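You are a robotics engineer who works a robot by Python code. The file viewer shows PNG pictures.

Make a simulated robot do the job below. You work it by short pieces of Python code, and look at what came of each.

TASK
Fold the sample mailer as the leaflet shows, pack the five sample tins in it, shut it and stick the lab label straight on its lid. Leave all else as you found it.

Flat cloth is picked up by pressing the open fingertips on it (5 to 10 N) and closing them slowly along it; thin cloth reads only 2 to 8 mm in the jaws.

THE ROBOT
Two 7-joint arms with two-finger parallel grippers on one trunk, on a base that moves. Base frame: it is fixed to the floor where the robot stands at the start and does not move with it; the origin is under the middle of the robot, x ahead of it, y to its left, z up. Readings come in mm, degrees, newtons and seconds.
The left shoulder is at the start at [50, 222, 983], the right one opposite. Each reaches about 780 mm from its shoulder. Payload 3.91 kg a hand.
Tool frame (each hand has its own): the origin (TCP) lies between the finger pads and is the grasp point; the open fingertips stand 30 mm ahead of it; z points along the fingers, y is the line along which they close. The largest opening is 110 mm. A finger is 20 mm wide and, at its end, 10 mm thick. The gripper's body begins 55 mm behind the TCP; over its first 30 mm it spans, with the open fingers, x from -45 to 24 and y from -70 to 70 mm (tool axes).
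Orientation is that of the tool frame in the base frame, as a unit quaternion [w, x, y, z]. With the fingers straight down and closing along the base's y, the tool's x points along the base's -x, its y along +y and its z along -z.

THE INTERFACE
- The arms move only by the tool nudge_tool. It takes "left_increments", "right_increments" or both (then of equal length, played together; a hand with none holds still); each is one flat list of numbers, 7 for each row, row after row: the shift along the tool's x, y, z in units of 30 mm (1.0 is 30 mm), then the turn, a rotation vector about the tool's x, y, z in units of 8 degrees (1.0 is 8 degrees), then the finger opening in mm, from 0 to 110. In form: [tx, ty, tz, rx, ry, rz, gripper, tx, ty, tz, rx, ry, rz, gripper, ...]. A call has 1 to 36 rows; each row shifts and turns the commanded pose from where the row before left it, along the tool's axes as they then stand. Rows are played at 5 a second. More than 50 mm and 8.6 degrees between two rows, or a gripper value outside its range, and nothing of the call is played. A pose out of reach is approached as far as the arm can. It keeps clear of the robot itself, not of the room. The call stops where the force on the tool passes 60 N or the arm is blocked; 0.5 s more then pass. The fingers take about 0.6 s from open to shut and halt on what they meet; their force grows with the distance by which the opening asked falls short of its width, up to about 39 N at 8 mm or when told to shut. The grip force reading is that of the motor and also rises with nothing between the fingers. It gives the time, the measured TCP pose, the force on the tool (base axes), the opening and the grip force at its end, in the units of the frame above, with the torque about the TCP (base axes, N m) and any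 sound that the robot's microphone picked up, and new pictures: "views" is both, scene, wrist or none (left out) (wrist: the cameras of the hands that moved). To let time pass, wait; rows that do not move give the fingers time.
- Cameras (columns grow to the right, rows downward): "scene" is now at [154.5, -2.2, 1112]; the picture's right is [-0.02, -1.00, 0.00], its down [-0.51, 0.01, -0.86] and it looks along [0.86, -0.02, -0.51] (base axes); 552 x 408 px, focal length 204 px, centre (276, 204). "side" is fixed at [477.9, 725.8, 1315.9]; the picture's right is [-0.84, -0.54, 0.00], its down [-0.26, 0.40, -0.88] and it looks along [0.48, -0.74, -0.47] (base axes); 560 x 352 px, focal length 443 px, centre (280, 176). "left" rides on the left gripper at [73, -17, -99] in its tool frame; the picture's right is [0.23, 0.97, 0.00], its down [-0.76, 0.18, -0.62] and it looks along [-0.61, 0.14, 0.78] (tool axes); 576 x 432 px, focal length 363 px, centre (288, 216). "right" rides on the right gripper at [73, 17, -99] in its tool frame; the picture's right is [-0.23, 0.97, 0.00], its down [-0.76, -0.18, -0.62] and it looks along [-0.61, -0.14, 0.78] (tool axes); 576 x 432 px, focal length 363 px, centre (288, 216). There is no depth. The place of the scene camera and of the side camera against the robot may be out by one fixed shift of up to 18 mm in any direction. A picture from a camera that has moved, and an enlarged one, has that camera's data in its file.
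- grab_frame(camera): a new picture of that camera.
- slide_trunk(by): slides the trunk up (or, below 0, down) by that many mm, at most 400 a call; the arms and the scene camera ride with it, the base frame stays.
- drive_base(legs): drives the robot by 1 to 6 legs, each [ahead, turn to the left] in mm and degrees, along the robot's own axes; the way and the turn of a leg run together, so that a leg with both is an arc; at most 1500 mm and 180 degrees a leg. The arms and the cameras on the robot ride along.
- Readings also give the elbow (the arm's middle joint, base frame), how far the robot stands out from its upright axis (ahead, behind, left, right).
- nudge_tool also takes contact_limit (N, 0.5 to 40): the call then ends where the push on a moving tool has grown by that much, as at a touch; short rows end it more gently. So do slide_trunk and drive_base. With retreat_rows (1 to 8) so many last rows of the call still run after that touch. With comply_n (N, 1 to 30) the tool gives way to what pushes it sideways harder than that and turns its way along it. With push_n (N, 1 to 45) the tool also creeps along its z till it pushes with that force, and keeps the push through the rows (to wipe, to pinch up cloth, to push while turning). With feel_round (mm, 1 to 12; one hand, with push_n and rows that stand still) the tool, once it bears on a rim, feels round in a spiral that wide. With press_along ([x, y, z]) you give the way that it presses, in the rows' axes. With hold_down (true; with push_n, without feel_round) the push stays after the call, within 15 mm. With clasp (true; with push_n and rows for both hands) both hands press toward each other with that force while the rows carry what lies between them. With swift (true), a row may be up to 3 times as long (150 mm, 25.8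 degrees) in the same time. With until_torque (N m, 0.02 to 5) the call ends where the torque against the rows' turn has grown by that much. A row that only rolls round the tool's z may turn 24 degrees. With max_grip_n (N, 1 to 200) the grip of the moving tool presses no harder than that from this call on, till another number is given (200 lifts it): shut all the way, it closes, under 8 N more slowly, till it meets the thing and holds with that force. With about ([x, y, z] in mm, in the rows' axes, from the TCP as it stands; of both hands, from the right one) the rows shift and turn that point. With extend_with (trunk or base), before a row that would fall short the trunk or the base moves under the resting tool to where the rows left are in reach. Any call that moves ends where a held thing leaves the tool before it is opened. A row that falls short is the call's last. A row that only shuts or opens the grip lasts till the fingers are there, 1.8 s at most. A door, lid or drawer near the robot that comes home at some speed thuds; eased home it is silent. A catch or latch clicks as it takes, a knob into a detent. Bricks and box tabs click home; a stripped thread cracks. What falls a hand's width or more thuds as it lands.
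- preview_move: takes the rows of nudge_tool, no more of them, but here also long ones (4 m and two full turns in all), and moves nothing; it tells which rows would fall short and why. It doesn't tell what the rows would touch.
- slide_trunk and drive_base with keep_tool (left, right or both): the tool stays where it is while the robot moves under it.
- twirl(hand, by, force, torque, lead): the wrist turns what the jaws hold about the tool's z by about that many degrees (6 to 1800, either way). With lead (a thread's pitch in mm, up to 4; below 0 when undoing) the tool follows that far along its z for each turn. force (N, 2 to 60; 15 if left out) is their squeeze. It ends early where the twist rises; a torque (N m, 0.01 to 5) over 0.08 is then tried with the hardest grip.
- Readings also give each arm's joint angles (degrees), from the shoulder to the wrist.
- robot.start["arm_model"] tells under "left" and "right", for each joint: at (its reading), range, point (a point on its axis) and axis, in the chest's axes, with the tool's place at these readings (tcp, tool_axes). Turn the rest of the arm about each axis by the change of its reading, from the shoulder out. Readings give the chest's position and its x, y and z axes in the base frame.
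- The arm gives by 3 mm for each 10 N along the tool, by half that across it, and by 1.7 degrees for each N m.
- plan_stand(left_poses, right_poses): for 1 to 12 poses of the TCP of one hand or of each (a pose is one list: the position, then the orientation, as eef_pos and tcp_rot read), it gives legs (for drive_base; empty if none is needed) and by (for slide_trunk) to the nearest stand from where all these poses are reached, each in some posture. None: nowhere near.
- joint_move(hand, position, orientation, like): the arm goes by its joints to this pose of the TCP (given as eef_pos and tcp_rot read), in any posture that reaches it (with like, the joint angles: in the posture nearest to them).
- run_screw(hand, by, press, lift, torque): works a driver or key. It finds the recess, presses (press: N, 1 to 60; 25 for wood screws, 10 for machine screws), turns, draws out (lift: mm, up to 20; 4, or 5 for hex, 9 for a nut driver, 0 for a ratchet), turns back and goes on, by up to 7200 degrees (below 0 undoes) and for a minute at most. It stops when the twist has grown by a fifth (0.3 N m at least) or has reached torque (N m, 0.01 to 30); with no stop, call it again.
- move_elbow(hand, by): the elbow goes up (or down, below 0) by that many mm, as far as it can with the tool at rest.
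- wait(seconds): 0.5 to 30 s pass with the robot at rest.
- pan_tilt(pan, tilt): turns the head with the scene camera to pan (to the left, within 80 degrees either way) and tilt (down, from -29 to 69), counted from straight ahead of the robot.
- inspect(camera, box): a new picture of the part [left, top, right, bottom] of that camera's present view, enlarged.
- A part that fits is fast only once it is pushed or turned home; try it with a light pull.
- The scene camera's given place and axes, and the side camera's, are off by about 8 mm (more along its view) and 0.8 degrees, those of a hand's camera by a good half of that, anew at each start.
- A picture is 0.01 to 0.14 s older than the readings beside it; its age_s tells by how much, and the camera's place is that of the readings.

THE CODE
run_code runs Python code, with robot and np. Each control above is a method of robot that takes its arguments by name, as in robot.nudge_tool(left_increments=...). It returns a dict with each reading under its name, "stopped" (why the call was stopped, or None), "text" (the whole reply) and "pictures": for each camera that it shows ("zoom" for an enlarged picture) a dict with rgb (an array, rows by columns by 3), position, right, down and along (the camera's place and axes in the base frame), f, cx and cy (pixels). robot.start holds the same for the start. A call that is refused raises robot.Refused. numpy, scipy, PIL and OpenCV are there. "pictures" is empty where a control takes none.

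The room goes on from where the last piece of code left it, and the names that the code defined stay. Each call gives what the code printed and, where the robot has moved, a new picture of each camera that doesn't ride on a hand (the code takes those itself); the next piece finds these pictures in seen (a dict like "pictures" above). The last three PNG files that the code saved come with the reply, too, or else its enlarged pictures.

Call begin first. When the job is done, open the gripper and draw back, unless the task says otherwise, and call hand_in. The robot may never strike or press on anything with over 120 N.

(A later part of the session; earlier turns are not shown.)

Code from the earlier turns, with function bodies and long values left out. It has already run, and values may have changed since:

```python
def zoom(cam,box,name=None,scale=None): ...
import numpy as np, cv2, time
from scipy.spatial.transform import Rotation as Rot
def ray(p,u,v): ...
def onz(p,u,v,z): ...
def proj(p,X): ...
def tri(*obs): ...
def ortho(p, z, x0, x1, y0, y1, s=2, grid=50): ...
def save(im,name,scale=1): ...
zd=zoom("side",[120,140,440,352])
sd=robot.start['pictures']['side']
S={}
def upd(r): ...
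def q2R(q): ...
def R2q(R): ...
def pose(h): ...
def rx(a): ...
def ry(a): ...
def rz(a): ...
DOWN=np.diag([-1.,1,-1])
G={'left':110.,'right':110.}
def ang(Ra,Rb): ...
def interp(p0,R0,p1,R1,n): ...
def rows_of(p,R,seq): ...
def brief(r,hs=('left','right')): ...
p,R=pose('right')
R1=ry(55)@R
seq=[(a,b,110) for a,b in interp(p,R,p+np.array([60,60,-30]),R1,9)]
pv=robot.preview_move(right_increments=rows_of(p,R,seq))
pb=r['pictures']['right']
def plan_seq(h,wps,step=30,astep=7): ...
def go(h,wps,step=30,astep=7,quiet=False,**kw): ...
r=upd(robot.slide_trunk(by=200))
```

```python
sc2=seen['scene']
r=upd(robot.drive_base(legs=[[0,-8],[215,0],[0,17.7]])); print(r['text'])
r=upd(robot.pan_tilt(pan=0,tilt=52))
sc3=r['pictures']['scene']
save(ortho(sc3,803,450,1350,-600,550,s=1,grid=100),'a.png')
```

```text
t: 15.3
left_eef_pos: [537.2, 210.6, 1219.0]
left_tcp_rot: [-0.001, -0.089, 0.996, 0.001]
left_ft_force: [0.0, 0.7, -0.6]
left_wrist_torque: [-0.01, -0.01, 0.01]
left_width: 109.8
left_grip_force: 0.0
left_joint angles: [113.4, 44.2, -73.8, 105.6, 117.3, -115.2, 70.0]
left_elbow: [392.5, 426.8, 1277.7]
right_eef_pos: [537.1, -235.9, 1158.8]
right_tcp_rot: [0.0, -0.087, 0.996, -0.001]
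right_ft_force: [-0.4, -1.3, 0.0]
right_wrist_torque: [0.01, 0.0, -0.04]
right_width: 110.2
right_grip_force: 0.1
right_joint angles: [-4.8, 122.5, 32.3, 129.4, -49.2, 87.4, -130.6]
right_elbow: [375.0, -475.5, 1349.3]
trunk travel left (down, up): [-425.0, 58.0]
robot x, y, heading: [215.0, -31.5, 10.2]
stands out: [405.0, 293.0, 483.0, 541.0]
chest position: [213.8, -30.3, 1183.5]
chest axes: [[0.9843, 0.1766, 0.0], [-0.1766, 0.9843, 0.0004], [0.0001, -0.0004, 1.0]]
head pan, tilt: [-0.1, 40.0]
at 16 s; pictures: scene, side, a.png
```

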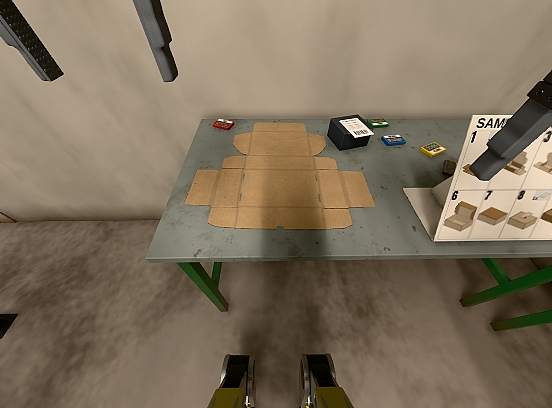

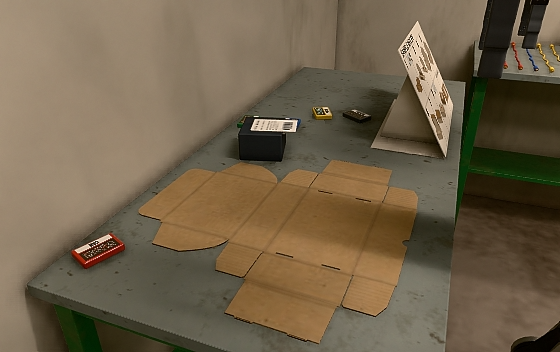

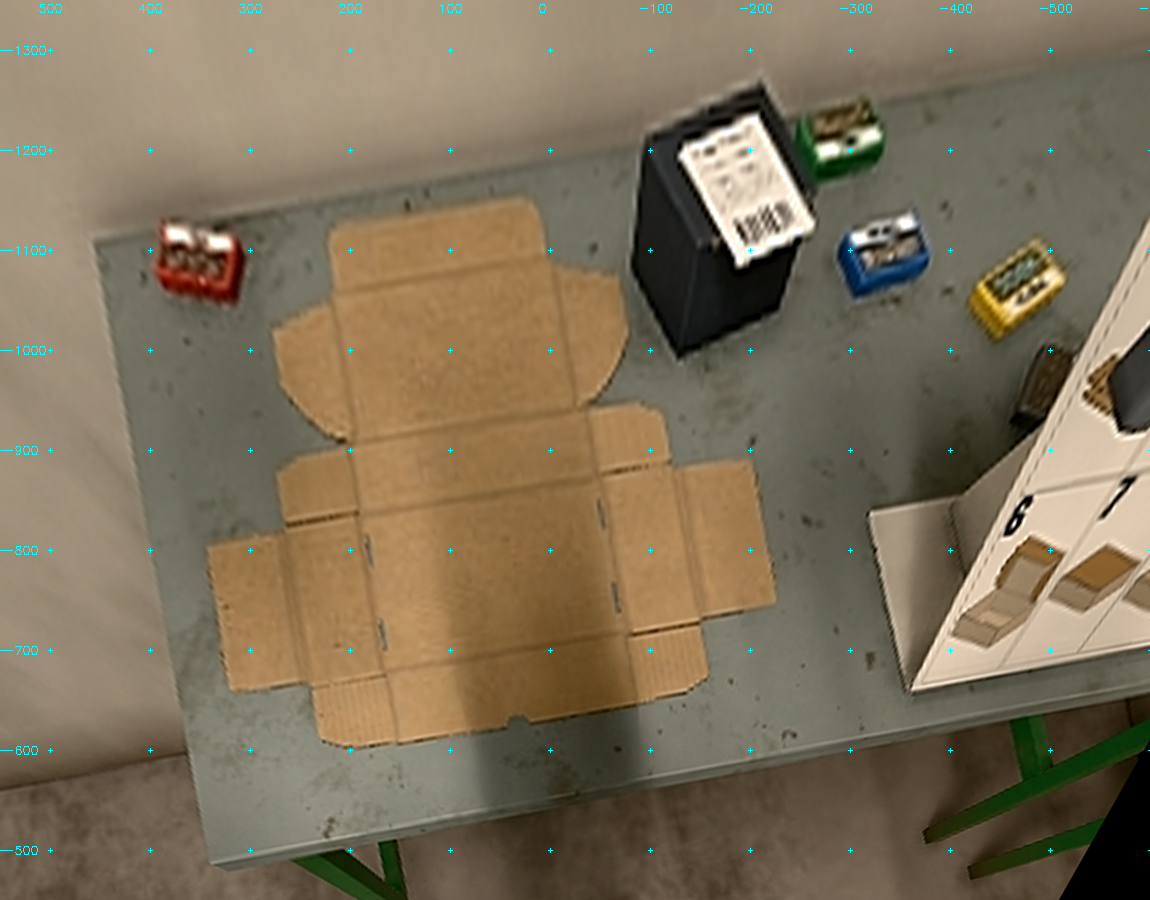

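```python
r=upd(robot.drive_base(legs=[[110,0]])); print(r['text'])
AM=robot.start['arm_model']
def fk(h,J,full=False):
    m=AM[h]; T=np.eye(4); pts=[];axs=[]
    for i in range(7):
        a=np.array(m['axis'][i]);a=a/np.linalg.norm(a);p=np.array(m['point'][i])
        pts.append(T[:3,:3]@p+T[:3,3]);axs.append(T[:3,:3]@a)
        Rj=Rot.from_rotvec(a*np.radians(J[i]-m['at'][i])).as_matrix()
        A=np.eye(4);A[:3,:3]=Rj;A[:3,3]=p-Rj@p
        T=T@A
    P=T[:3,:3]@np.array(m['tcp'])+T[:3,3]; R=T[:3,:3]@np.array(m['tool_axes']).T
    C=np.array(S['chest axes']).T; c=np.array(S['chest position'])
    if full: return C@P+c,C@R,np.array(pts)@C.T+c,np.array(axs)@C.T
    return C@P+c,C@R
for h in('left','right'):
    P,R=fk(h,S[h+'_joint angles']);p,R0=pose(h);print(P-p,ang(R,R0))
```

```text
t: 18.0
left_eef_pos: [646.8, 231.0, 1218.5]
left_tcp_rot: [-0.001, -0.088, 0.996, 0.001]
left_ft_force: [-0.3, 0.1, -0.7]
left_wrist_torque: [0.03, -0.01, -0.01]
left_width: 109.8
left_grip_force: 0.1
left_joint angles: [113.4, 44.2, -73.8, 105.6, 117.3, -115.2, 70.0]
left_elbow: [500.6, 443.3, 1278.3]
right_eef_pos: [646.0, -216.2, 1158.8]
right_tcp_rot: [0.0, -0.087, 0.996, -0.001]
right_ft_force: [0.5, 0.1, 0.0]
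right_wrist_torque: [-0.02, -0.01, 0.03]
right_width: 110.2
right_grip_force: 0.1
right_joint angles: [-4.8, 122.5, 32.2, 129.4, -49.2, 87.4, -130.6]
right_elbow: [483.5, -458.7, 1351.0]
trunk travel left (down, up): [-425.0, 58.0]
robot x, y, heading: [325.4, -10.0, 10.1]
stands out: [406.0, 293.0, 483.0, 541.0]
chest position: [323.7, -9.7, 1182.8]
chest axes: [[0.9845, 0.1757, -0.0006], [-0.1757, 0.9845, 0.0], [0.0006, 0.0001, 1.0]]
head pan, tilt: [-0.1, 52.0]
[-0.4  0.4  0.3] 0.17919617907209423
[-0.7  0.3 -0.1] 0.12473424941786762
at 18 s; pictures: scene, side
```

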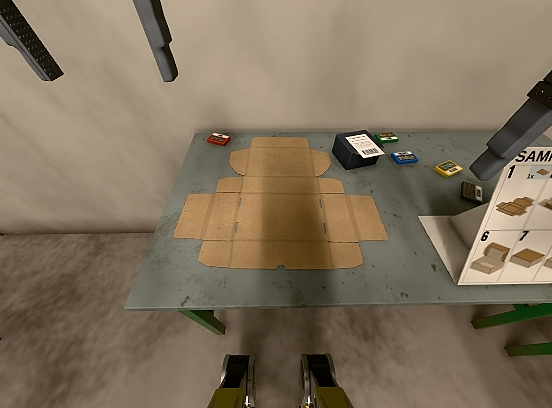

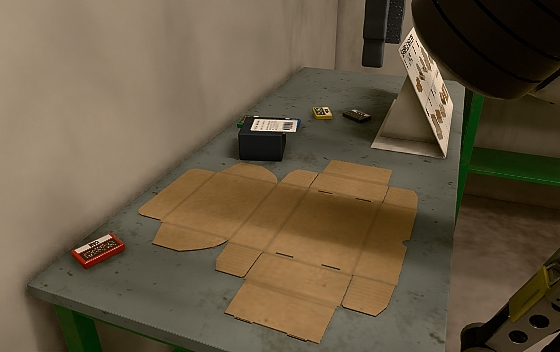

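```python
from scipy.optimize import least_squares
WO=np.array([773.,55,0]); WA=9.7
def W(p): return rz(WA)@np.array(p,float)+WO
def iW(p): return (np.array(p,float)-WO)@rz(WA)
def WR(R): return rz(WA)@R
def wpose(h):
    p,R=pose(h); return iW(p),rz(-WA)@R
def _fast(h):
    m=AM[h]; return np.array([np.array(a)/np.linalg.norm(a) for a in m['axis']]),np.array(m['point']),np.array(m['at']),np.array(m['tcp']),np.array(m['tool_axes']).T,np.array(m['range'])
FM={h:_fast(h) for h in('left','right')}
def rodr(a,t):
    K=np.array([[0,-a[2],a[1]],[a[2],0,-a[0]],[-a[1],a[0],0]]);return np.eye(3)+np.sin(t)*K+(1-np.cos(t))*K@K
def fkf(h,J,dz=0):
    A,Pn,at,tcp,ta,_=FM[h]; R=np.array(S['chest axes']).T.copy(); t=np.array(S['chest position'],float)+[0,0,dz]
    pts=np.zeros((7,3));axs=np.zeros((7,3))
    for i in range(7):
        pts[i]=R@Pn[i]+t;axs[i]=R@A[i]
        Rj=rodr(A[i],np.radians(J[i]-at[i])); t=t+R@(Pn[i]-Rj@Pn[i]); R=R@Rj
    return R@tcp+t,R@ta,pts,axs
def ik(h,P,R,J0,dz=0,it=60,center=0.0):
    rg=FM[h][5];J=np.array(J0,float)
    for k in range(it):
        p,Rc,pts,axs=fkf(h,J,dz)
        e=np.r_[(P-p)/200,Rot.from_matrix(R@Rc.T).as_rotvec()]
        if np.linalg.norm(e)<1e-3 and (center==0 or k>it-5): break
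        Jm=np.vstack([np.cross(axs,p-pts).T/200,axs.T])
        n=np.linalg.norm(e)
        if n>.5:e=e*.5/n
        free=np.ones(7)
        for _ in range(2):
            Jf=Jm*free; Ji=Jf.T@np.linalg.inv(Jf@Jf.T+1e-3*np.eye(6)); dq=Ji@e
            if center and k<it-8:
                u=(J-rg.mean(1))/(rg[:,1]-rg[:,0])*2
                dq=dq+(np.eye(7)-Ji@Jf)@(-center*u**5*free)
            Jn=J+np.degrees(dq); bad=(Jn<rg[:,0])&(J<=rg[:,0]+.01)|(Jn>rg[:,1])&(J>=rg[:,1]-.01)
            if not bad.any():break
            free=free*(~bad)
        J=np.clip(Jn,rg[:,0],rg[:,1])
    p,Rc,pts,axs=fkf(h,J,dz)
    return J,np.linalg.norm(P-p),ang(R,Rc),pts
def margin(h,J):
    rg=FM[h][5];return np.minimum(J-rg[:,0],rg[:,1]-J).min()
def sols(h,pw,Rw,n=14,dz=0,show=True):
    rng=np.random.default_rng(0);rg=FM[h][5];out=[]
    for i in range(n):
        J0=S[h+'_joint angles'] if i==0 else rng.uniform(rg[:,0]*.8+rg[:,1]*.2,rg[:,0]*.2+rg[:,1]*.8)
        J,e,a,pts=ik(h,W(pw),WR(Rw),J0,dz,center=.5)
        if e<2 and a<1 and not any(np.abs(J-o[0]).max()<20 for o in out): out.append((J,margin(h,J),iW(pts[3]),i))
    if show:
        for o in out: print(h,np.round(o[0]),'m=%.0f'%o[1],'elbow',np.round(o[2]),'(cur)' if o[3]==0 else '')
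    return out
print(iW(S['chest position']))
t0=time.time()
for h,s in(('left',1),('right',-1)):
    for yaw in(0,90*s,-90*s,180):
        print('yaw',yaw);sols(h,[0,60*s,840],rz(yaw)@DOWN)
print(time.time()-t0)
```

```text
[-453.8   11.9 1182.8]
yaw 0
left [ 70.  18. -92.  82.  72. -80.  66.] m=35 elbow [-134.  310. 1085.] (cur)
left [  77.   17. -101.   82. -101.   74. -113.] m=40 elbow [-125.  307. 1113.] 
yaw 90
left [ 56.  16. -71.  82.  57. -93. 150.] m=22 elbow [-160.  300. 1026.] (cur)
left [ 25. -23.  -8.  82. 162. 111. -79.] m=0 elbow [-270.  117.  945.] 
left [  76.   18.  -99.   82. -102.   75.  -23.] m=40 elbow [-126.  308. 1109.] 
yaw -90
left [ 71.  18. -92.  82.  72. -80. -24.] m=35 elbow [-134.  310. 1086.] (cur)
left [  68.   18.  -88.   82. -110.   82.  155.] m=17 elbow [-137.  310. 1075.] 
yaw 180
left [  76.   18.  -99.   82. -102.   75.   67.] m=40 elbow [-126.  308. 1109.] 
left [ 25. -23.  -8.  82. 162. 111.  11.] m=0 elbow [-270.  117.  945.] 
left [  72.   18.  -94.   82.   74.  -79. -114.] m=36 elbow [-131.  309. 1093.] 
yaw 0
right [ 66.  23. -86.  86.  69. -83.  64.] m=32 elbow [-143. -307. 1072.] 
right [  77.   23. -100.   86. -102.   74. -113.] m=41 elbow [-128. -305. 1114.] 
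yaw -90
right [ 24. -23.  -3.  86. 159. 112. -85.] m=0 elbow [-273.  -92.  941.] 
right [  76.   23.  -99.   86. -103.   75.  -24.] m=40 elbow [-129. -306. 1110.] 
right [ 48.  18. -60.  86.  49. -99. 144.] m=16 elbow [-179. -284.  999.] 
yaw 90
right [ 70.  23. -91.  86.  72. -80. -25.] m=35 elbow [-137. -308. 1087.] 
right [  67.   23.  -87.   86. -111.   82.  154.] m=18 elbow [-142. -307. 1075.] 
yaw 180
right [  76.   23.  -99.   86. -103.   75.   66.] m=40 elbow [-129. -306. 1110.] 
right [ 24. -23.  -3.  86. 159. 112.   5.] m=0 elbow [-273.  -92.  941.] 
right [  72.   23.  -94.   86.   74.  -78. -115.] m=37 elbow [-134. -307. 1094.] 
3.367520570755005
at 18 s; pictures: none, as the robot has not moved
```

```python
s0=robot.start['pictures']['scene']
for nm,obs in [('TL',[(s0,384,103),(sc2,378,127.5),(sc3,472,115)]),('BL',[(s0,394,204),(sc2,379,217),(sc3,435,240)]),('TR',[(s0,495,101),(sc2,484,121.5)]),('TLside',[(s0,384,103),(sd,399,51)]),('BLside',[(s0,394,204),(sd,446,157)])]:
    X,e=tri(*obs);print(nm,iW(X),e)
for u,v in[(403,187),(146,258),(202,119)]: print(iW(onz(sc3,u,v,803)))
```

```text
TL [ -30.5 -383.6 1058.5] [0.6, 1.6, 1.2]
BL [-178.9 -390.4  803.4] [1.6, 1.5, 2.9]
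TR [ -31.9 -781.  1057.8] [1.6, 1.6]
TLside [ -15.8 -396.5 1066.3] [10.0, 10.0]
BLside [-170.1 -398.9  809.1] [11.3, 11.3]
[   5.9 -381.6  803. ]
[-232.5  327.3  803. ]
[399.7 337.5 803. ]
at 18 s; pictures: none, as the robot has not moved
```

```python
def gw(h,wps,**kw):
    quiet=kw.pop('quiet',False)
    r=go(h,[(None if w[0] is None else W(w[0]),None if len(w)<2 or w[1] is None else WR(w[1]),w[2] if len(w)>2 else None) for w in wps],quiet=True,**kw)
    if not quiet: rep(h,r,wps)
    return r
def rep(h,r,wps=None):
    p,R=wpose(h)
    s='t=%.1f %s p=%s F=%s w=%.1f g=%.0f J=%s elb=%s'%(r['t'],h,p,np.array(r[h+'_ft_force'])@rz(WA),r[h+'_width'],r[h+'_grip_force'],np.round(S[h+'_joint angles']).astype(int),np.round(iW(S[h+'_elbow'])).astype(int))
    if wps is not None:
        lp=[w[0] for w in wps if w[0] is not None]; lr=[w[1] for w in wps if len(w)>1 and w[1] is not None]
        if lp and np.linalg.norm(p-lp[-1])>2: s+=' ERR %s'%(p-lp[-1])
        if lr and ang(R,lr[-1])>1.5: s+=' AERR %.1f'%ang(R,lr[-1])
    if r.get('stopped'): s+='\n   STOP: '+str(r['stopped'])
    ex=[l for l in r['text'].split('\n') if not any(l.startswith(k) for k in('t:','left_','right_','trunk travel','robot x','stands out','chest','head pan','left joints allow','right joints allow'))]
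    if ex: s+='\n   TEXT: '+' | '.join(ex)
    print(s)
gw('left',[([-80,260,1120],DOWN)])
gw('right',[([-100,-110,1150],DOWN)])
o=sols('right',[-80,-110,1100],DOWN,n=20)
```

```text
t=19.2 left p=[ -78.5  260.3 1119.3] F=[-1.   0.4  0. ] w=109.8 g=0 J=[ 111   60  -90  114  108 -102   56] elb=[-253  486 1241]
t=20.9 right p=[ -99.9 -110.3 1148.8] F=[-0.4  0.5  0.7] w=110.2 g=0 J=[ -40  145   63  114  -51   81 -114] elb=[-234 -364 1372]
right [ -46.  146.   60.  114.  -58.   75. -114.] m=1 elbow [-208. -361. 1353.] (cur)
right [113.  39. -96. 114. 110. -91.  74.] m=24 elbow [-177. -382. 1277.] 
right [ 115.   39.  -98.  114.  -69.   90. -106.] m=25 elbow [-179. -381. 1284.] 
right [-48. 145.  62. 114. 121. -76.  67.] m=2 elbow [-206. -363. 1348.]
at 21 s; pictures: scene, side
```

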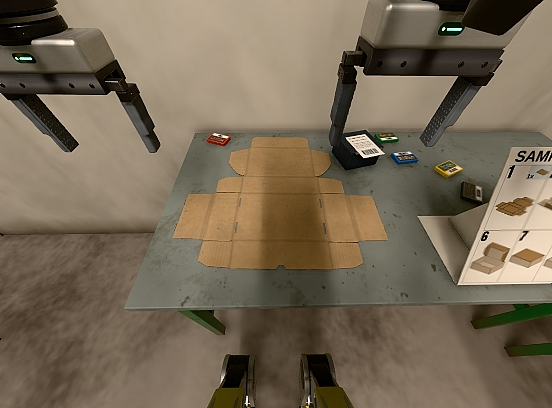

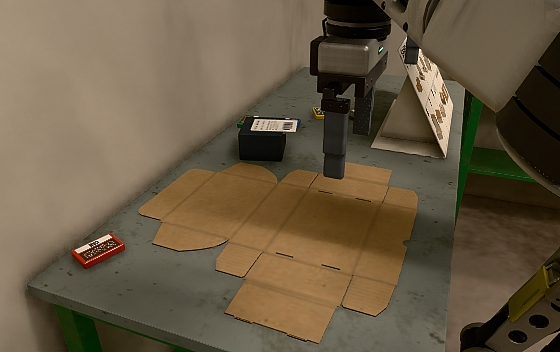

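```python
o=sols('right',[-80,-110,1200],DOWN,n=20)
J0=np.array(S['right_joint angles'])
Jt=[x[0] for x in o if x[0][0]>60 and x[0][5]<0][0]
for s in np.linspace(0,1,9):
    P,R,pts,_=fkf('right',J0+(Jt-J0)*s);print(np.round(iW(P)),np.round(iW(pts[3])),np.round(iW(pts[5])))
```

```text
right [ -39.  147.   67.  103.  -48.   89. -119.] m=0 elbow [-231. -356. 1379.] (cur)
right [ 126.   36.  -94.  103.  122. -100.   69.] m=15 elbow [-195. -368. 1329.] 
right [ 128.   36.  -97.  103.  -56.   98. -112.] m=17 elbow [-200. -367. 1337.] 
right [-41. 147.  69. 103. 131. -90.  62.] m=0 elbow [-227. -358. 1375.] 
[-101. -110. 1149.] [-232. -364. 1374.] [-100. -110. 1339.]
[ -72. -124. 1232.] [-320. -424. 1375.] [-106. -230. 1386.]
[ -33. -188. 1350.] [-386. -470. 1330.] [-136. -342. 1396.]
[  -6. -312. 1422.] [-410. -499. 1260.] [-154. -416. 1365.]
[  37. -401. 1392.] [-384. -508. 1195.] [-136. -435. 1323.]
[  94. -362. 1314.] [-323. -497. 1163.] [ -93. -396. 1306.]
[  96. -228. 1251.] [-252. -468. 1180.] [ -58. -311. 1325.]
[  20. -121. 1209.] [-202. -423. 1242.] [ -55. -206. 1362.]
[ -80. -110. 1200.] [-195. -368. 1329.] [ -80. -110. 1390.]
at 21 s; pictures: none, as the robot has not moved
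```

```python
def jm(h,pw,Rw,like):
    r=upd(robot.joint_move(hand=h,position=[float(x) for x in W(pw)],orientation=R2q(WR(Rw)),like=[float(x) for x in like]));rep(h,r);return r
gw('right',[([-90,-110,1190],DOWN)])
try: jm('right',[-80,-110,1200],DOWN,Jt)
except robot.Refused as e: print('refused',e)
```

```text
t=21.8 right p=[ -92.  -108.7 1189.8] F=[-0.1 -0.4  0.1] w=110.2 g=0 J=[ -40  146   68  107  -49   89 -115] elb=[-232 -362 1374] ERR [-2.   1.3 -0.2]
refused it found no way there; nothing moved
at 22 s; pictures: scene, side
```

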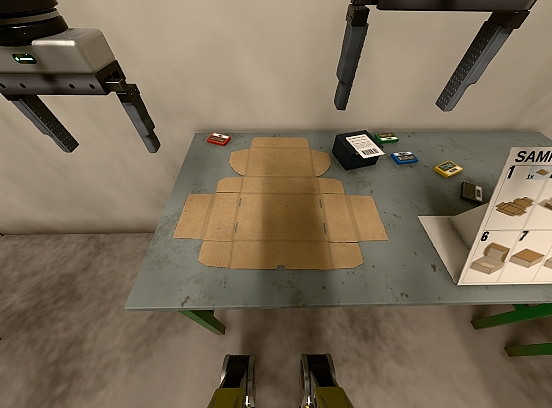

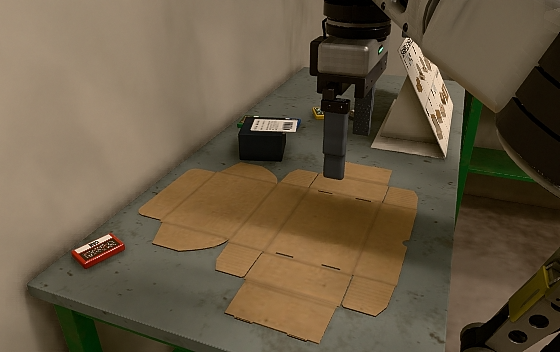

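```python
J0=np.array(S['right_joint angles'])
for s in(.35,.68,1):
    Jm=J0+(Jt-J0)*s; P,R,pts,_=fkf('right',Jm)
    try: jm('right',iW(P),rz(-WA)@R,Jm)
    except robot.Refused as e: print('refused',s,e);break
```

```text
t=31.8 right p=[ -25.1 -296.5 1448.6] F=[0.4 0.5 0.2] w=110.2 g=0 J=[164  -8 125 105 121 106 -87] elb=[-308 -184 1465]
refused 0.68 it found no way there; nothing moved
at 32 s; pictures: scene, side
```

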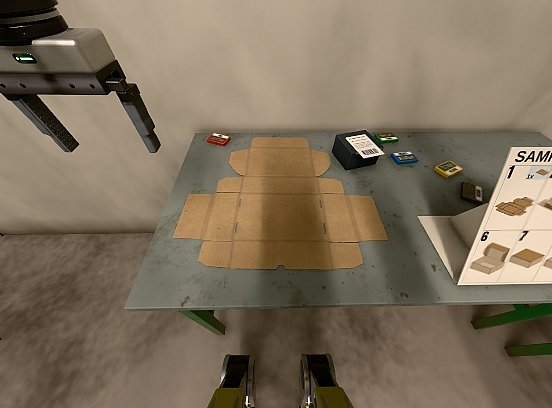

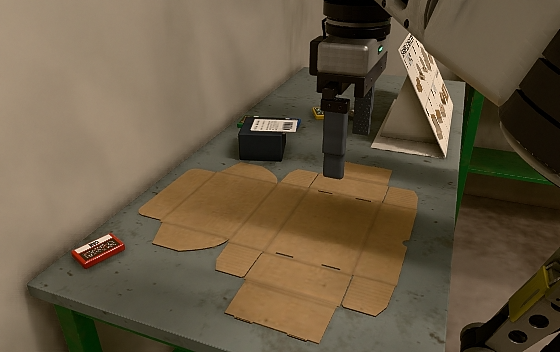

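```python
print(S['right_joint angles'])
J0=np.array(S['right_joint angles'])
P,R,pts,_=fkf('right',J0); print(iW(P),wpose('right'))
o=sols('right',iW(P),rz(-WA)@R,n=30)
for s in np.linspace(0,1,9):
    P,R,pts,_=fkf('right',J0+(Jt-J0)*s);print(np.round(iW(P)),np.round(iW(pts[3])),np.round(iW(pts[5])))
```

```text
[163.6, -8.3, 124.7, 105.2, 121.0, 105.9, -87.1]
[ -24.2 -295.3 1450.2] (array([ -25.1, -296.5, 1448.6]), array([[ 0. ,  0.7,  0.7],
       [-0.4, -0.6,  0.7],
       [ 0.9, -0.3,  0.3]]))
right [163.  -9. 124. 105. 122. 107. -87.] m=7 elbow [-305. -181. 1464.] (cur)
right [ 96.  83. -52. 105. -45.  29.  -6.] m=39 elbow [-351. -504. 1201.] 
right [ 63.  65.  -3. 105. -74.  47.  11.] m=39 elbow [-277. -478. 1142.] 
right [ -3.  98.  41. 105. -21.  24. -24.] m=39 elbow [-382. -503. 1237.] 
right [ 77.  80. -30. 105. -53.  32.  -0.] m=39 elbow [-337. -501. 1187.] 
right [ 19. 110.   9. 105.  18.  23. -57.] m=37 elbow [-414. -490. 1287.] 
right [  64.   47.   10.  105.   91.  -65. -166.] m=6 elbow [-213. -430. 1115.] 
right [ 160.  -11.  121.  105.  -55. -109.   95.] m=6 elbow [-292. -172. 1458.] 
right [  19.  129.   -8.  105. -119.  -37.   92.] m=18 elbow [-444. -442. 1367.] 
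[ -24. -295. 1450.] [-308. -183. 1465.] [-158. -420. 1398.]
[ -85. -528. 1430.] [-292. -215. 1461.] [-271. -498. 1409.]
[-301. -674. 1438.] [-279. -243. 1453.] [-393. -507. 1436.]
[-557. -625. 1500.] [-266. -266. 1443.] [-484. -451. 1480.]
[-688. -396. 1591.] [-251. -286. 1429.] [-513. -349. 1533.]
[-605. -120. 1630.] [-235. -304. 1412.] [-466. -234. 1570.]
[-376.   47. 1553.] [-218. -323. 1390.] [-354. -141. 1568.]
[-161.   34. 1378.] [-204. -344. 1362.] [-209.  -95. 1508.]
[ -80. -110. 1200.] [-195. -368. 1330.] [ -80. -110. 1390.]
at 32 s; pictures: none, as the robot has not moved
```

```python
try: jm('right',[-80,-110,1200],DOWN,Jt)
except robot.Refused as e: print('refused',e)
```

```text
t=41.5 right p=[ -80.2 -110.7 1199.2] F=[ 0.9  0.3 -0.2] w=110.2 g=0 J=[127  36 -96 103 123 -99  68] elb=[-198 -366 1333]
at 42 s; pictures: scene, side
```

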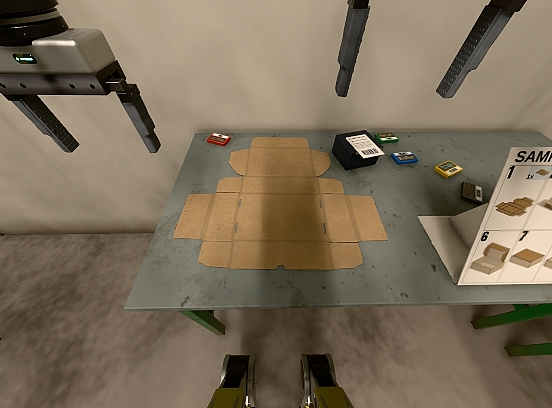

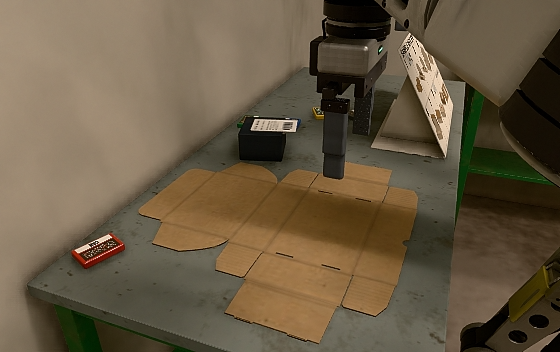

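```python
def wait(s=.5): return upd(robot.wait(seconds=s))
def FW(h): return np.array(S[h+'_ft_force'])@rz(WA)
gw('right',[([-150,-220,1000],DOWN,0),([-150,-230,870],DOWN,0)])
r=gw('right',[([-150,-230,820],DOWN)],step=3,contact_limit=3)
wait(1);print(wpose('right')[0],FW('right'))
```

```text
t=44.7 right p=[-150.1 -230.1  869.1] F=[-0.4  0.6  0.7] w=0.1 g=31 J=[  93   64 -123  130   70  -66   70] elb=[-258 -469 1183]
t=48.4 right p=[-150.3 -229.3  830.6] F=[-0.3 -0.   1.4] w=0.1 g=30 J=[  86   61 -124  125   64  -61   72] elb=[-242 -460 1165] ERR [-0.3  0.7 10.6]
   STOP: stopped in row 16 (right hand): the force on the tool changed by as much as was asked; the commanded pose now lies on the row's line, as far along as the tool got
   TEXT: stopped in row 16 (right hand): the force on the tool changed by as much as was asked; the commanded pose now lies on the row's line, as far along as the tool got
[-150.1 -229.2  830.6] [-0.5 -0.4  0.1]
at 49 s; pictures: scene, side
```

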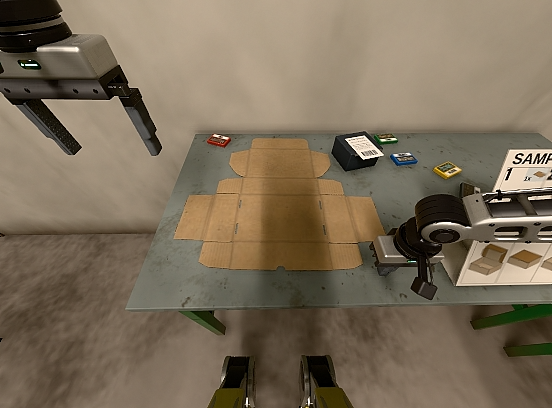

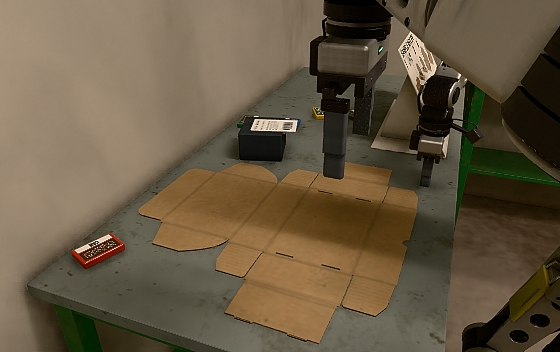

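```python
def raw(h,rows,**kw):
    r=upd(robot.nudge_tool(**{h+'_increments':[float(x) for row in rows for x in row]},**kw));return r
Z=[0,0,0,0,0,0,0]
for d in(1,1,0,0,1,-3):
    raw('right',[[0,0,d/30,0,0,0,0]]);wait(1);print(d,wpose('right')[0],FW('right'))
```

```text
1 [-150.1 -229.2  830.6] [-1.3 -0.1  1.9]
1 [-150.1 -229.2  830.6] [-1.  -0.9  5.4]
0 [-150.1 -229.2  830.6] [-1.1 -0.6  4.7]
0 [-150.1 -229.2  830.6] [-0.3 -0.7  5.6]
1 [-150.1 -229.2  830.6] [-2.2  0.1  8.1]
-3 [-150.1 -229.2  830.7] [-0.7 -0.3  0.2]
at 58 s; pictures: scene, side
```

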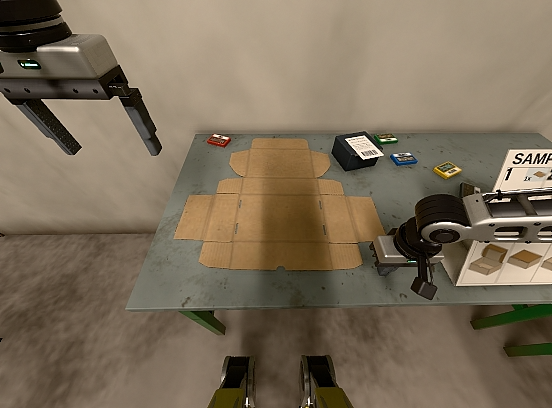

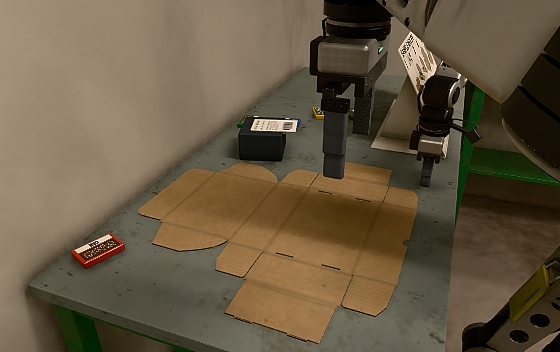

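```python
CMD={}
def sync(h,useF=True):
    p,R=pose(h)
    if useF:
        F=R.T@np.array(S[h+'_ft_force'])
        if np.linalg.norm(F)>2.5: p=p-R@(F*np.array([.15,.15,.3]))
    CMD[h]=(p,R)
def wcmd(h): return iW(CMD[h][0]),rz(-WA)@CMD[h][1]
sync('left');sync('right')
def plan_seq(h,wps,step=30,astep=7):
    p,R=CMD[h]; seq=[]; g=G[h]
    for w in wps:
        p1=np.array(w[0],float) if w[0] is not None else p; R1=w[1] if len(w)>1 and w[1] is not None else R
        g1=w[2] if len(w)>2 and w[2] is not None else g
        n=max(1,int(np.ceil(max(np.linalg.norm(p1-p)/step,ang(R,R1)/astep)-1e-6)))
        seq+=[(a,b,g1) for a,b in interp(p,R,p1,R1,n)]
        p,R,g=p1,R1,g1
    return seq
def play(seqs,**kw):
    n=max(len(s) for s in seqs.values())
    seqs={h:list(s)+[s[-1]]*(n-len(s)) for h,s in seqs.items()}
    for i in range(0,n,36):
        args={h+'_increments':rows_of(*CMD[h],s[i:i+36]) for h,s in seqs.items()}
        r=upd(robot.nudge_tool(**args,**kw))
        for h,s in seqs.items():
            last=s[i:i+36][-1]; G[h]=last[2]; CMD[h]=(last[0],last[1])
            if r.get('stopped') or 'push_n' in kw or 'comply_n' in kw or 'short' in r['text']: sync(h)
        if r.get('stopped'): break
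    return r
def go(h,wps,step=30,astep=7,quiet=True,**kw):
    return play({h:plan_seq(h,wps,step,astep)},**kw)
def _w(wps): return [(None if w[0] is None else W(w[0]),None if len(w)<2 or w[1] is None else WR(w[1]),w[2] if len(w)>2 else None) for w in wps]
def g2(L,Rr,step=30,astep=7,**kw):
    r=play({'left':plan_seq('left',_w(L),step,astep),'right':plan_seq('right',_w(Rr),step,astep)},**kw)
    rep('left',r,L);rep('right',r,Rr);return r
def pv(h,wps,step=30,astep=7):
    seq=[];p,R=CMD[h]
    seq=plan_seq(h,_w(wps),step,astep)
    if len(seq)>36: seq=plan_seq(h,_w(wps),step*3,astep*3)
    print(robot.preview_move(**{h+'_increments':rows_of(p,R,seq)})['text'])
_jm=jm
def jm(h,*a):
    r=_jm(h,*a);sync(h);return r
gw('right',[([-150,-230,870],DOWN),([-20,-60,870],DOWN),([-20,-60,845],DOWN)])
r=gw('right',[([-20,-60,825],DOWN)],step=2,contact_limit=3)
raw('right',[[0,0,1/30,0,0,0,0]]);wait(1);print(wpose('right')[0],FW('right'));sync('right')
gw('right',[([-20,-60,900],DOWN)])
```

```text
t=60.3 right p=[-20.  -61.4 845.6] F=[ 0.2  0.1 -0.1] w=0.1 g=30 J=[  84   22 -110   91   83  -68   72] elb=[-121 -304 1151]
t=62.4 right p=[-19.6 -61.5 833.1] F=[0.  0.  0.6] w=0.1 g=30 J=[  83   22 -112   90   83  -66   71] elb=[-122 -304 1145] ERR [ 0.4 -1.5  8.1]
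   STOP: stopped in row 8 (right hand): the force on the tool changed by as much as was asked; the commanded pose now lies on the row's line, as far along as the tool got
   TEXT: stopped in row 8 (right hand): the force on the tool changed by as much as was asked; the commanded pose now lies on the row's line, as far along as the tool got
[-19.6 -61.5 833.1] [-0.9 -0.   3.1]
t=64.6 right p=[-19.8 -60.4 898.9] F=[-0.7  0.2  0.4] w=0.1 g=30 J=[  89   25 -107   96   88  -72   72] elb=[-124 -314 1177]
at 65 s; pictures: scene, side
```

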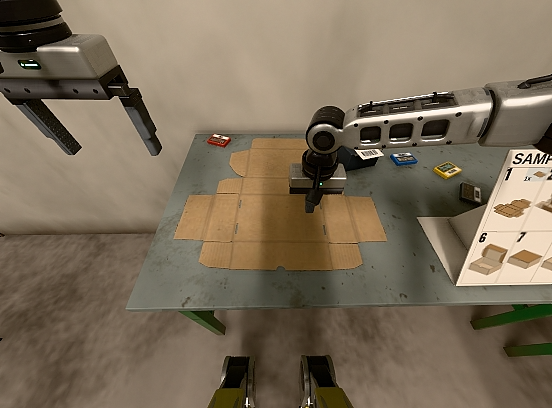

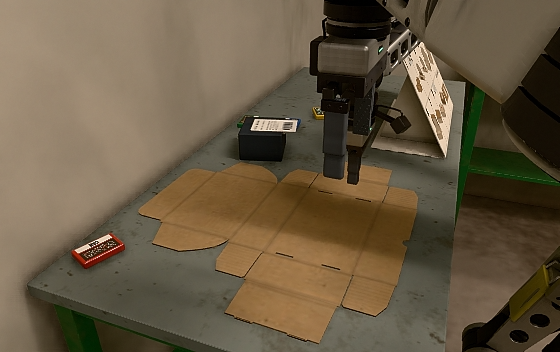

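```python
ZT=800.6; ZB=803.1
def grab(c):
    r=robot.grab_frame(camera=c); return r['pictures'][c]
HOME={'left':([-90,230,1060],DOWN),'right':([-90,-200,1060],DOWN)}
CAL=[]
gw('right',[HOME['right']+(110,)],quiet=True)
for h,s in(('left',1),('right',-1)):
    for p,R in[([-120,60*s,1000],DOWN),([-60,120*s,940],rz(-45*s)@DOWN),([0,150*s,980],rz(-90*s)@DOWN),([0,40*s,950],rz(-90*s)@DOWN),([20,60*s,1000],rz(10*s)@DOWN),([-130,0,900],DOWN)]:
        gw(h,[(p,R,110)]);wait(.5);CAL.append((h,grab(h)))
    gw(h,[HOME[h]],quiet=True)
ims=[c[1]['rgb'] for c in CAL]
save(np.vstack([np.hstack(ims[i*3:i*3+3]) for i in range(4)]),'a.png',.75)
```

```text
t=68.7 left p=[-121.1   58.8  997.8] F=[ 0.5  0.4 -0.1] w=109.8 g=0 J=[ 99  25 -98 119  95 -83  92] elb=[-130  346 1223] ERR [-1.1 -1.2 -2.2]
t=71.0 left p=[-60.5 119.5 940.5] F=[0.4 0.1 0.2] w=109.8 g=0 J=[  92   34 -103  110   87  -78   31] elb=[-150  390 1188]
t=73.3 left p=[ -0.7 151.5 981.2] F=[-0.2  0.2  0. ] w=109.8 g=0 J=[  95   36 -100   98   94  -82  -29] elb=[-154  394 1206] ERR [-0.7  1.5  1.2]
t=75.0 left p=[ -0.9  39.2 948.7] F=[0.3 0.6 0.9] w=109.8 g=0 J=[  91   16 -100   87   91  -80  -20] elb=[-113  302 1188]
t=78.8 left p=[ 20.7  60.6 998.6] F=[-0.1  0.  -0.3] w=109.8 g=0 J=[  98   18 -100   85   98  -83   75] elb=[-120  308 1218]
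t=81.1 left p=[-130.1   -0.3  899.4] F=[-0.3  0.1  0.1] w=109.8 g=0 J=[  89   11 -107  109   84  -74   98] elb=[-109  274 1170]
t=85.7 right p=[-119.2  -59.5  998. ] F=[-0.7  0.4  0. ] w=109.7 g=0 J=[ 102   31 -101  122   96  -81   90] elb=[-142 -346 1232] ERR [ 0.8  0.5 -2. ]
t=88.0 right p=[ -60.3 -119.9  937.9] F=[-0.7 -0.9  0.1] w=109.7 g=0 J=[  94   40 -106  113   88  -76   28] elb=[-159 -383 1196] ERR [-0.3  0.1 -2.1]
t=90.2 right p=[  -0.7 -150.5  978.3] F=[-1.  -0.  -0.3] w=109.7 g=0 J=[  97   40 -102  100   94  -81  -31] elb=[-162 -385 1208]
t=92.0 right p=[  0.6 -39.  947.6] F=[-0.7  0.1  0.5] w=109.7 g=0 J=[  93   21 -102   90   92  -79  -20] elb=[-112 -295 1191] ERR [ 0.6  1.  -2.4]
t=95.9 right p=[  19.1  -60.5 1000. ] F=[ 0.4 -0.5 -0.4] w=109.7 g=0 J=[  98   24 -100   89   97  -83   75] elb=[-123 -310 1224]
t=98.2 right p=[-130.3    0.7  896. ] F=[-0.8  0.5 -0.8] w=109.7 g=0 J=[  89   16 -108  113   81  -73   98] elb=[-112 -273 1171] ERR [-0.3  0.7 -4. ]
at 101 s; pictures: scene, side, a.png
```

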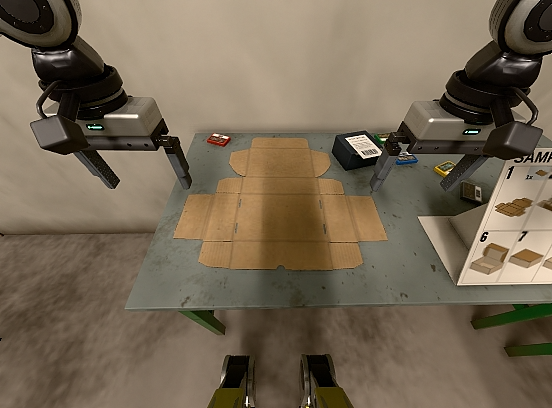

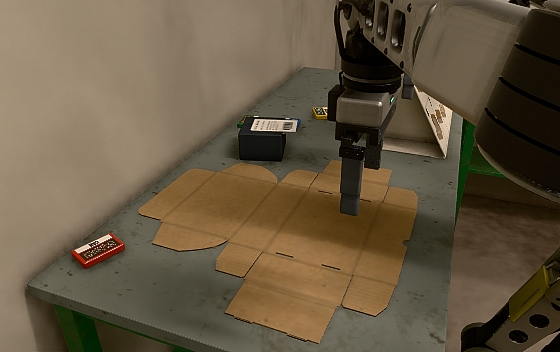

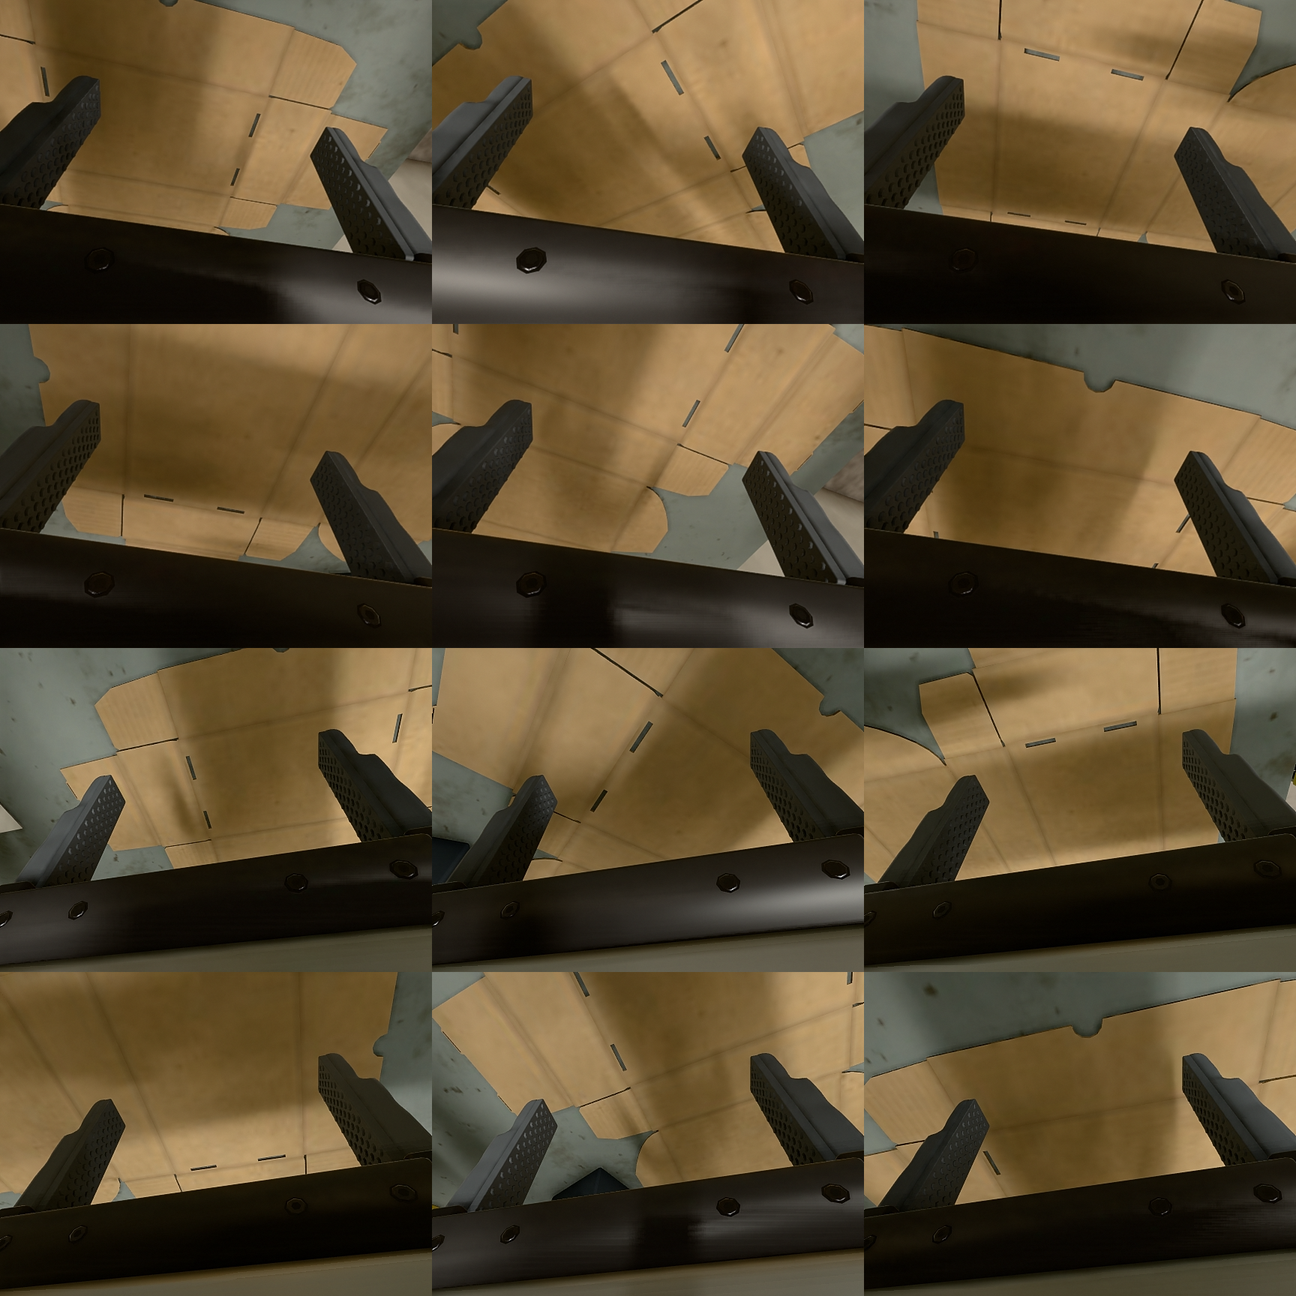

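```python
def orthoW(p,z,u0,u1,v0,v1,s=2,grid=50):
    q=dict(p);M=rz(-WA)
    q['position']=iW(p['position'])
    for k in('right','down','along'): q[k]=M@p[k]
    return ortho(q,z,u0,u1,v0,v1,s,grid)
def wz(p,u,v,z): return iW(onz(p,u,v,z))
def wproj(p,X): return proj(p,np.array(X,float)@rz(WA).T+WO)
SC=[]
for pan,tilt in[(0,52),(15,45),(-15,58)]:
    upd(robot.pan_tilt(pan=pan,tilt=tilt));f=grab('scene')
    uv=wproj(f,[[-170,-200,803],[-170,200,803],[150,200,803],[150,-200,803]])
    b=[int(uv[:,0].min()),int(uv[:,1].min()),int(uv[:,0].max()),int(uv[:,1].max())]
    SC.append(('scene',zoom('scene',b),f))
upd(robot.pan_tilt(pan=0,tilt=52))
ALL=CAL+[(a,b) for a,b,c in SC]+[('side',zd)]
ims=[orthoW(p,ZB,-180,120,-220,220,s=.9,grid=50) for h,p in ALL]
save(np.vstack([np.hstack(ims[i*4:i*4+4]) for i in range(4)]),'a.png')
```

```text
at 106 s; pictures: scene, side, a.png
```

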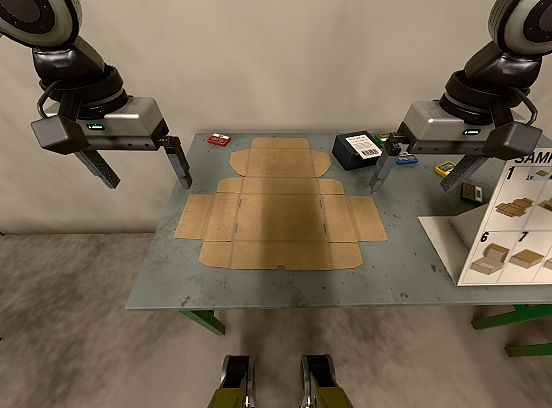

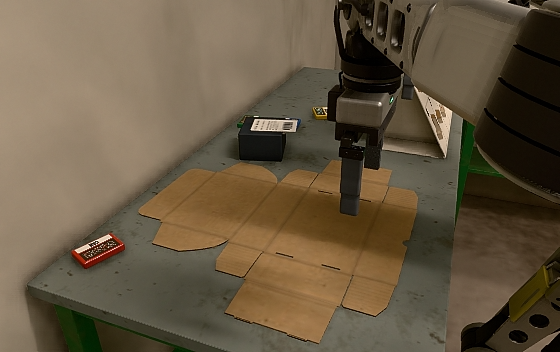

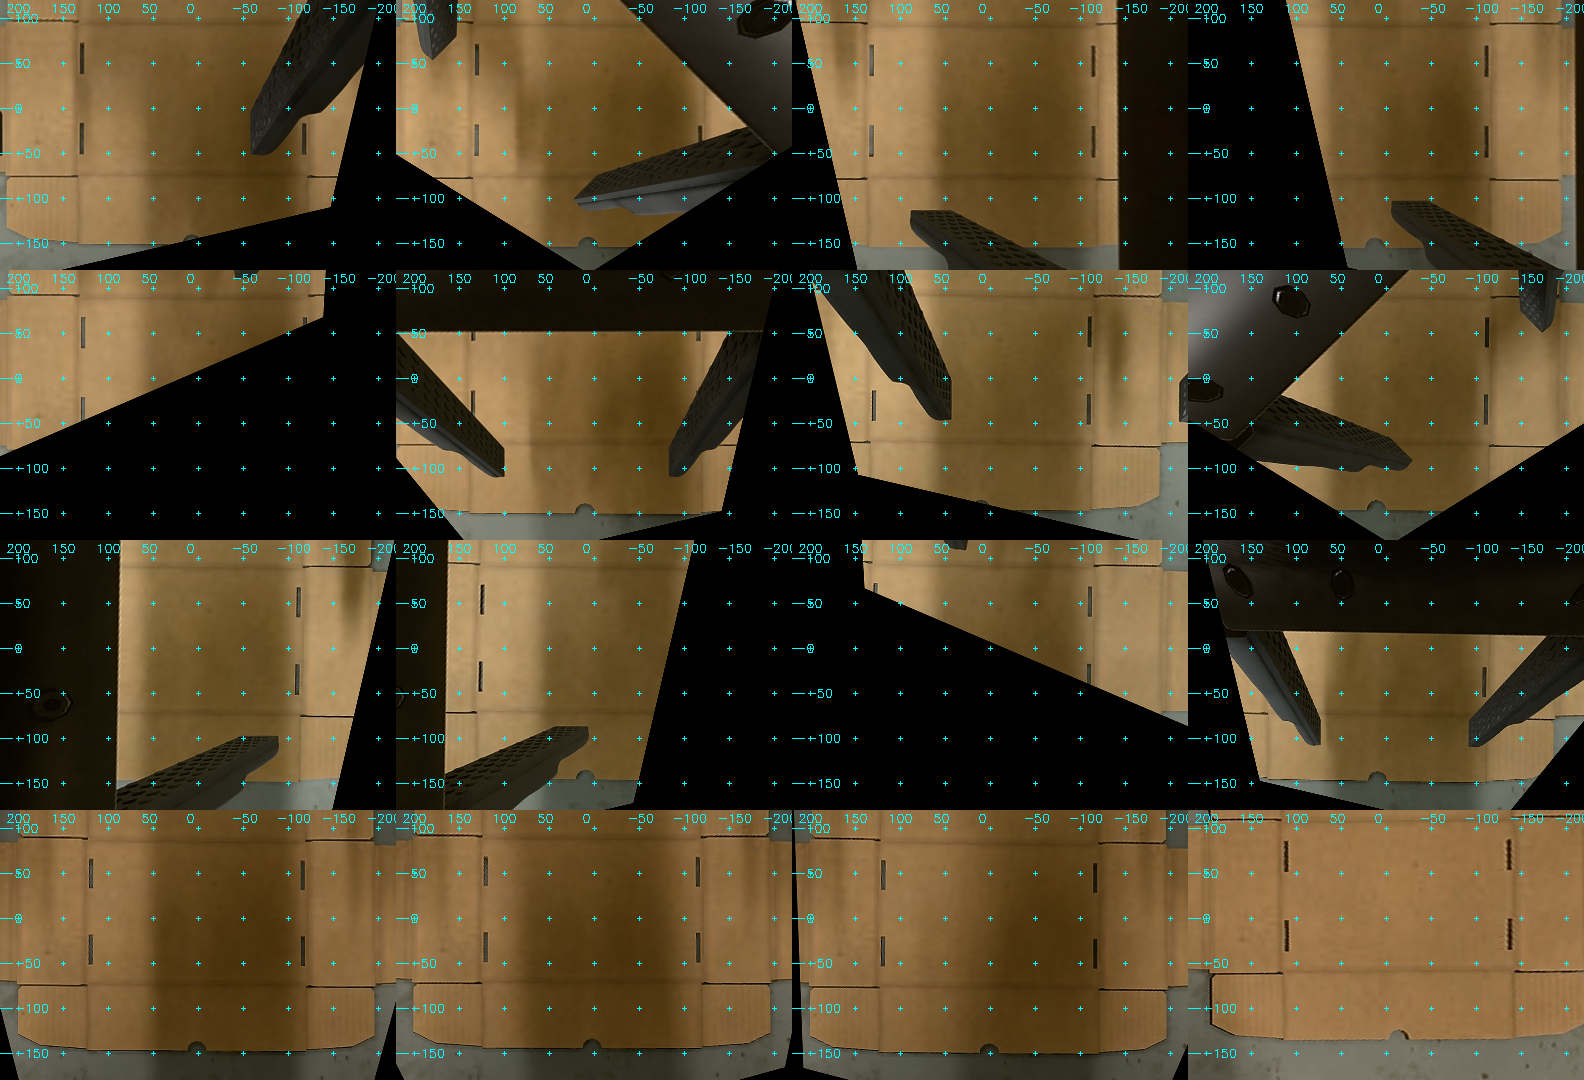

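```python
from scipy import ndimage as ndi
def slots(p,guess):
    out={}
    for k,(u,v) in guess.items():
        s=4;u0,u1,v0,v1=u-35,u+35,v-16,v+16
        im=orthoW(p,ZB,u0,u1,v0,v1,s=s,grid=0).astype(float)
        c=im[...,0]; bg=np.median(c)
        if bg<40: continue
        m=c<bg*.78
        m=ndi.binary_opening(m,np.ones((3,7)))
        lab,n=ndi.label(m)
        for i,sl in enumerate(ndi.find_objects(lab)):
            hh=(sl[0].stop-sl[0].start)/s;ww=(sl[1].stop-sl[1].start)/s
            if 30<hh<39 and 2.5<ww<9 and sl[0].start>0 and sl[0].stop<m.shape[0]:
                r,cc=ndi.center_of_mass(lab==i+1)
                r=(sl[0].start+sl[0].stop-1)/2
                X=[u1-r/s,v1-cc/s,ZB]; out[k]=(wproj(p,X),X,hh,ww)
    return out
OBS=[]
for i,(h,p) in enumerate(ALL):
    d=(17,-20) if h=='side' else (-3,-5) if h=='scene' else (0,0)
    g={k:(u+d[0],v+d[1]) for k,(u,v) in {'FL':(-35,128),'BL':(53,128),'FR':(-35,-112),'BR':(53,-112)}.items()}
    o=slots(p,g)
    print(i,h,{k:(np.round(v[1][:2],1).tolist(),v[2],v[3]) for k,v in o.items()})
    OBS+=[(i,k,v[0]) for k,v in o.items()]
```

```text
0 left {'FL': ([-33.2, 129.7], 35.25, 5.5), 'BL': ([55.6, 129.4], 35.0, 5.25), 'FR': ([-33.8, -117.4], 34.25, 4.5)}
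1 left {'FL': ([-35.4, 130.9], 35.0, 5.0), 'BL': ([54.2, 130.5], 34.75, 5.0)}
2 left {'FL': ([-36.1, 132.3], 35.0, 5.25), 'BL': ([53.4, 132.1], 35.0, 5.0), 'FR': ([-37.1, -114.3], 35.0, 4.75), 'BR': ([52.4, -114.2], 34.5, 4.75)}
3 left {'FR': ([-37.1, -111.0], 35.5, 5.5), 'BR': ([52.6, -111.1], 35.0, 5.25)}
4 left {'BL': ([50.9, 128.2], 35.0, 5.25)}
5 left {}
6 right {'FL': ([-30.2, 129.5], 33.75, 5.25), 'FR': ([-34.2, -109.2], 33.75, 5.25), 'BR': ([52.0, -110.2], 34.25, 5.25)}
7 right {'FR': ([-34.5, -110.5], 33.75, 5.25), 'BR': ([51.1, -111.7], 33.5, 5.5)}
8 right {'FR': ([-34.6, -109.8], 34.0, 5.75), 'BR': ([51.4, -111.2], 33.5, 5.25)}
9 right {'FL': ([-31.1, 126.6], 34.0, 5.5), 'BL': ([54.4, 124.6], 33.5, 5.75)}
10 right {'BR': ([52.1, -110.4], 33.5, 5.5)}
11 right {'FR': ([-37.4, -108.6], 33.5, 5.0)}
12 scene {'FL': ([-34.6, 119.8], 33.5, 5.25), 'BL': ([50.0, 119.4], 32.75, 5.5), 'FR': ([-36.2, -116.0], 33.25, 5.0), 'BR': ([48.0, -115.8], 32.75, 5.25)}
13 scene {'FL': ([-31.9, 121.0], 33.0, 5.25), 'BL': ([52.2, 120.7], 32.75, 5.25), 'FR': ([-32.5, -115.3], 33.25, 5.25), 'BR': ([51.8, -114.9], 33.25, 5.0)}
14 scene {'FL': ([-36.8, 119.5], 33.25, 5.25), 'BL': ([48.2, 119.0], 33.25, 5.25), 'FR': ([-39.1, -116.4], 33.5, 5.0), 'BR': ([45.0, -116.3], 33.25, 5.0)}
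15 side {'FL': ([-19.4, 110.8], 35.0, 5.5), 'BL': ([68.9, 111.5], 34.5, 5.75), 'FR': ([-17.4, -137.3], 35.0, 6.5), 'BR': ([70.9, -136.4], 34.5, 6.5)}
at 106 s; pictures: none, as the robot has not moved
```

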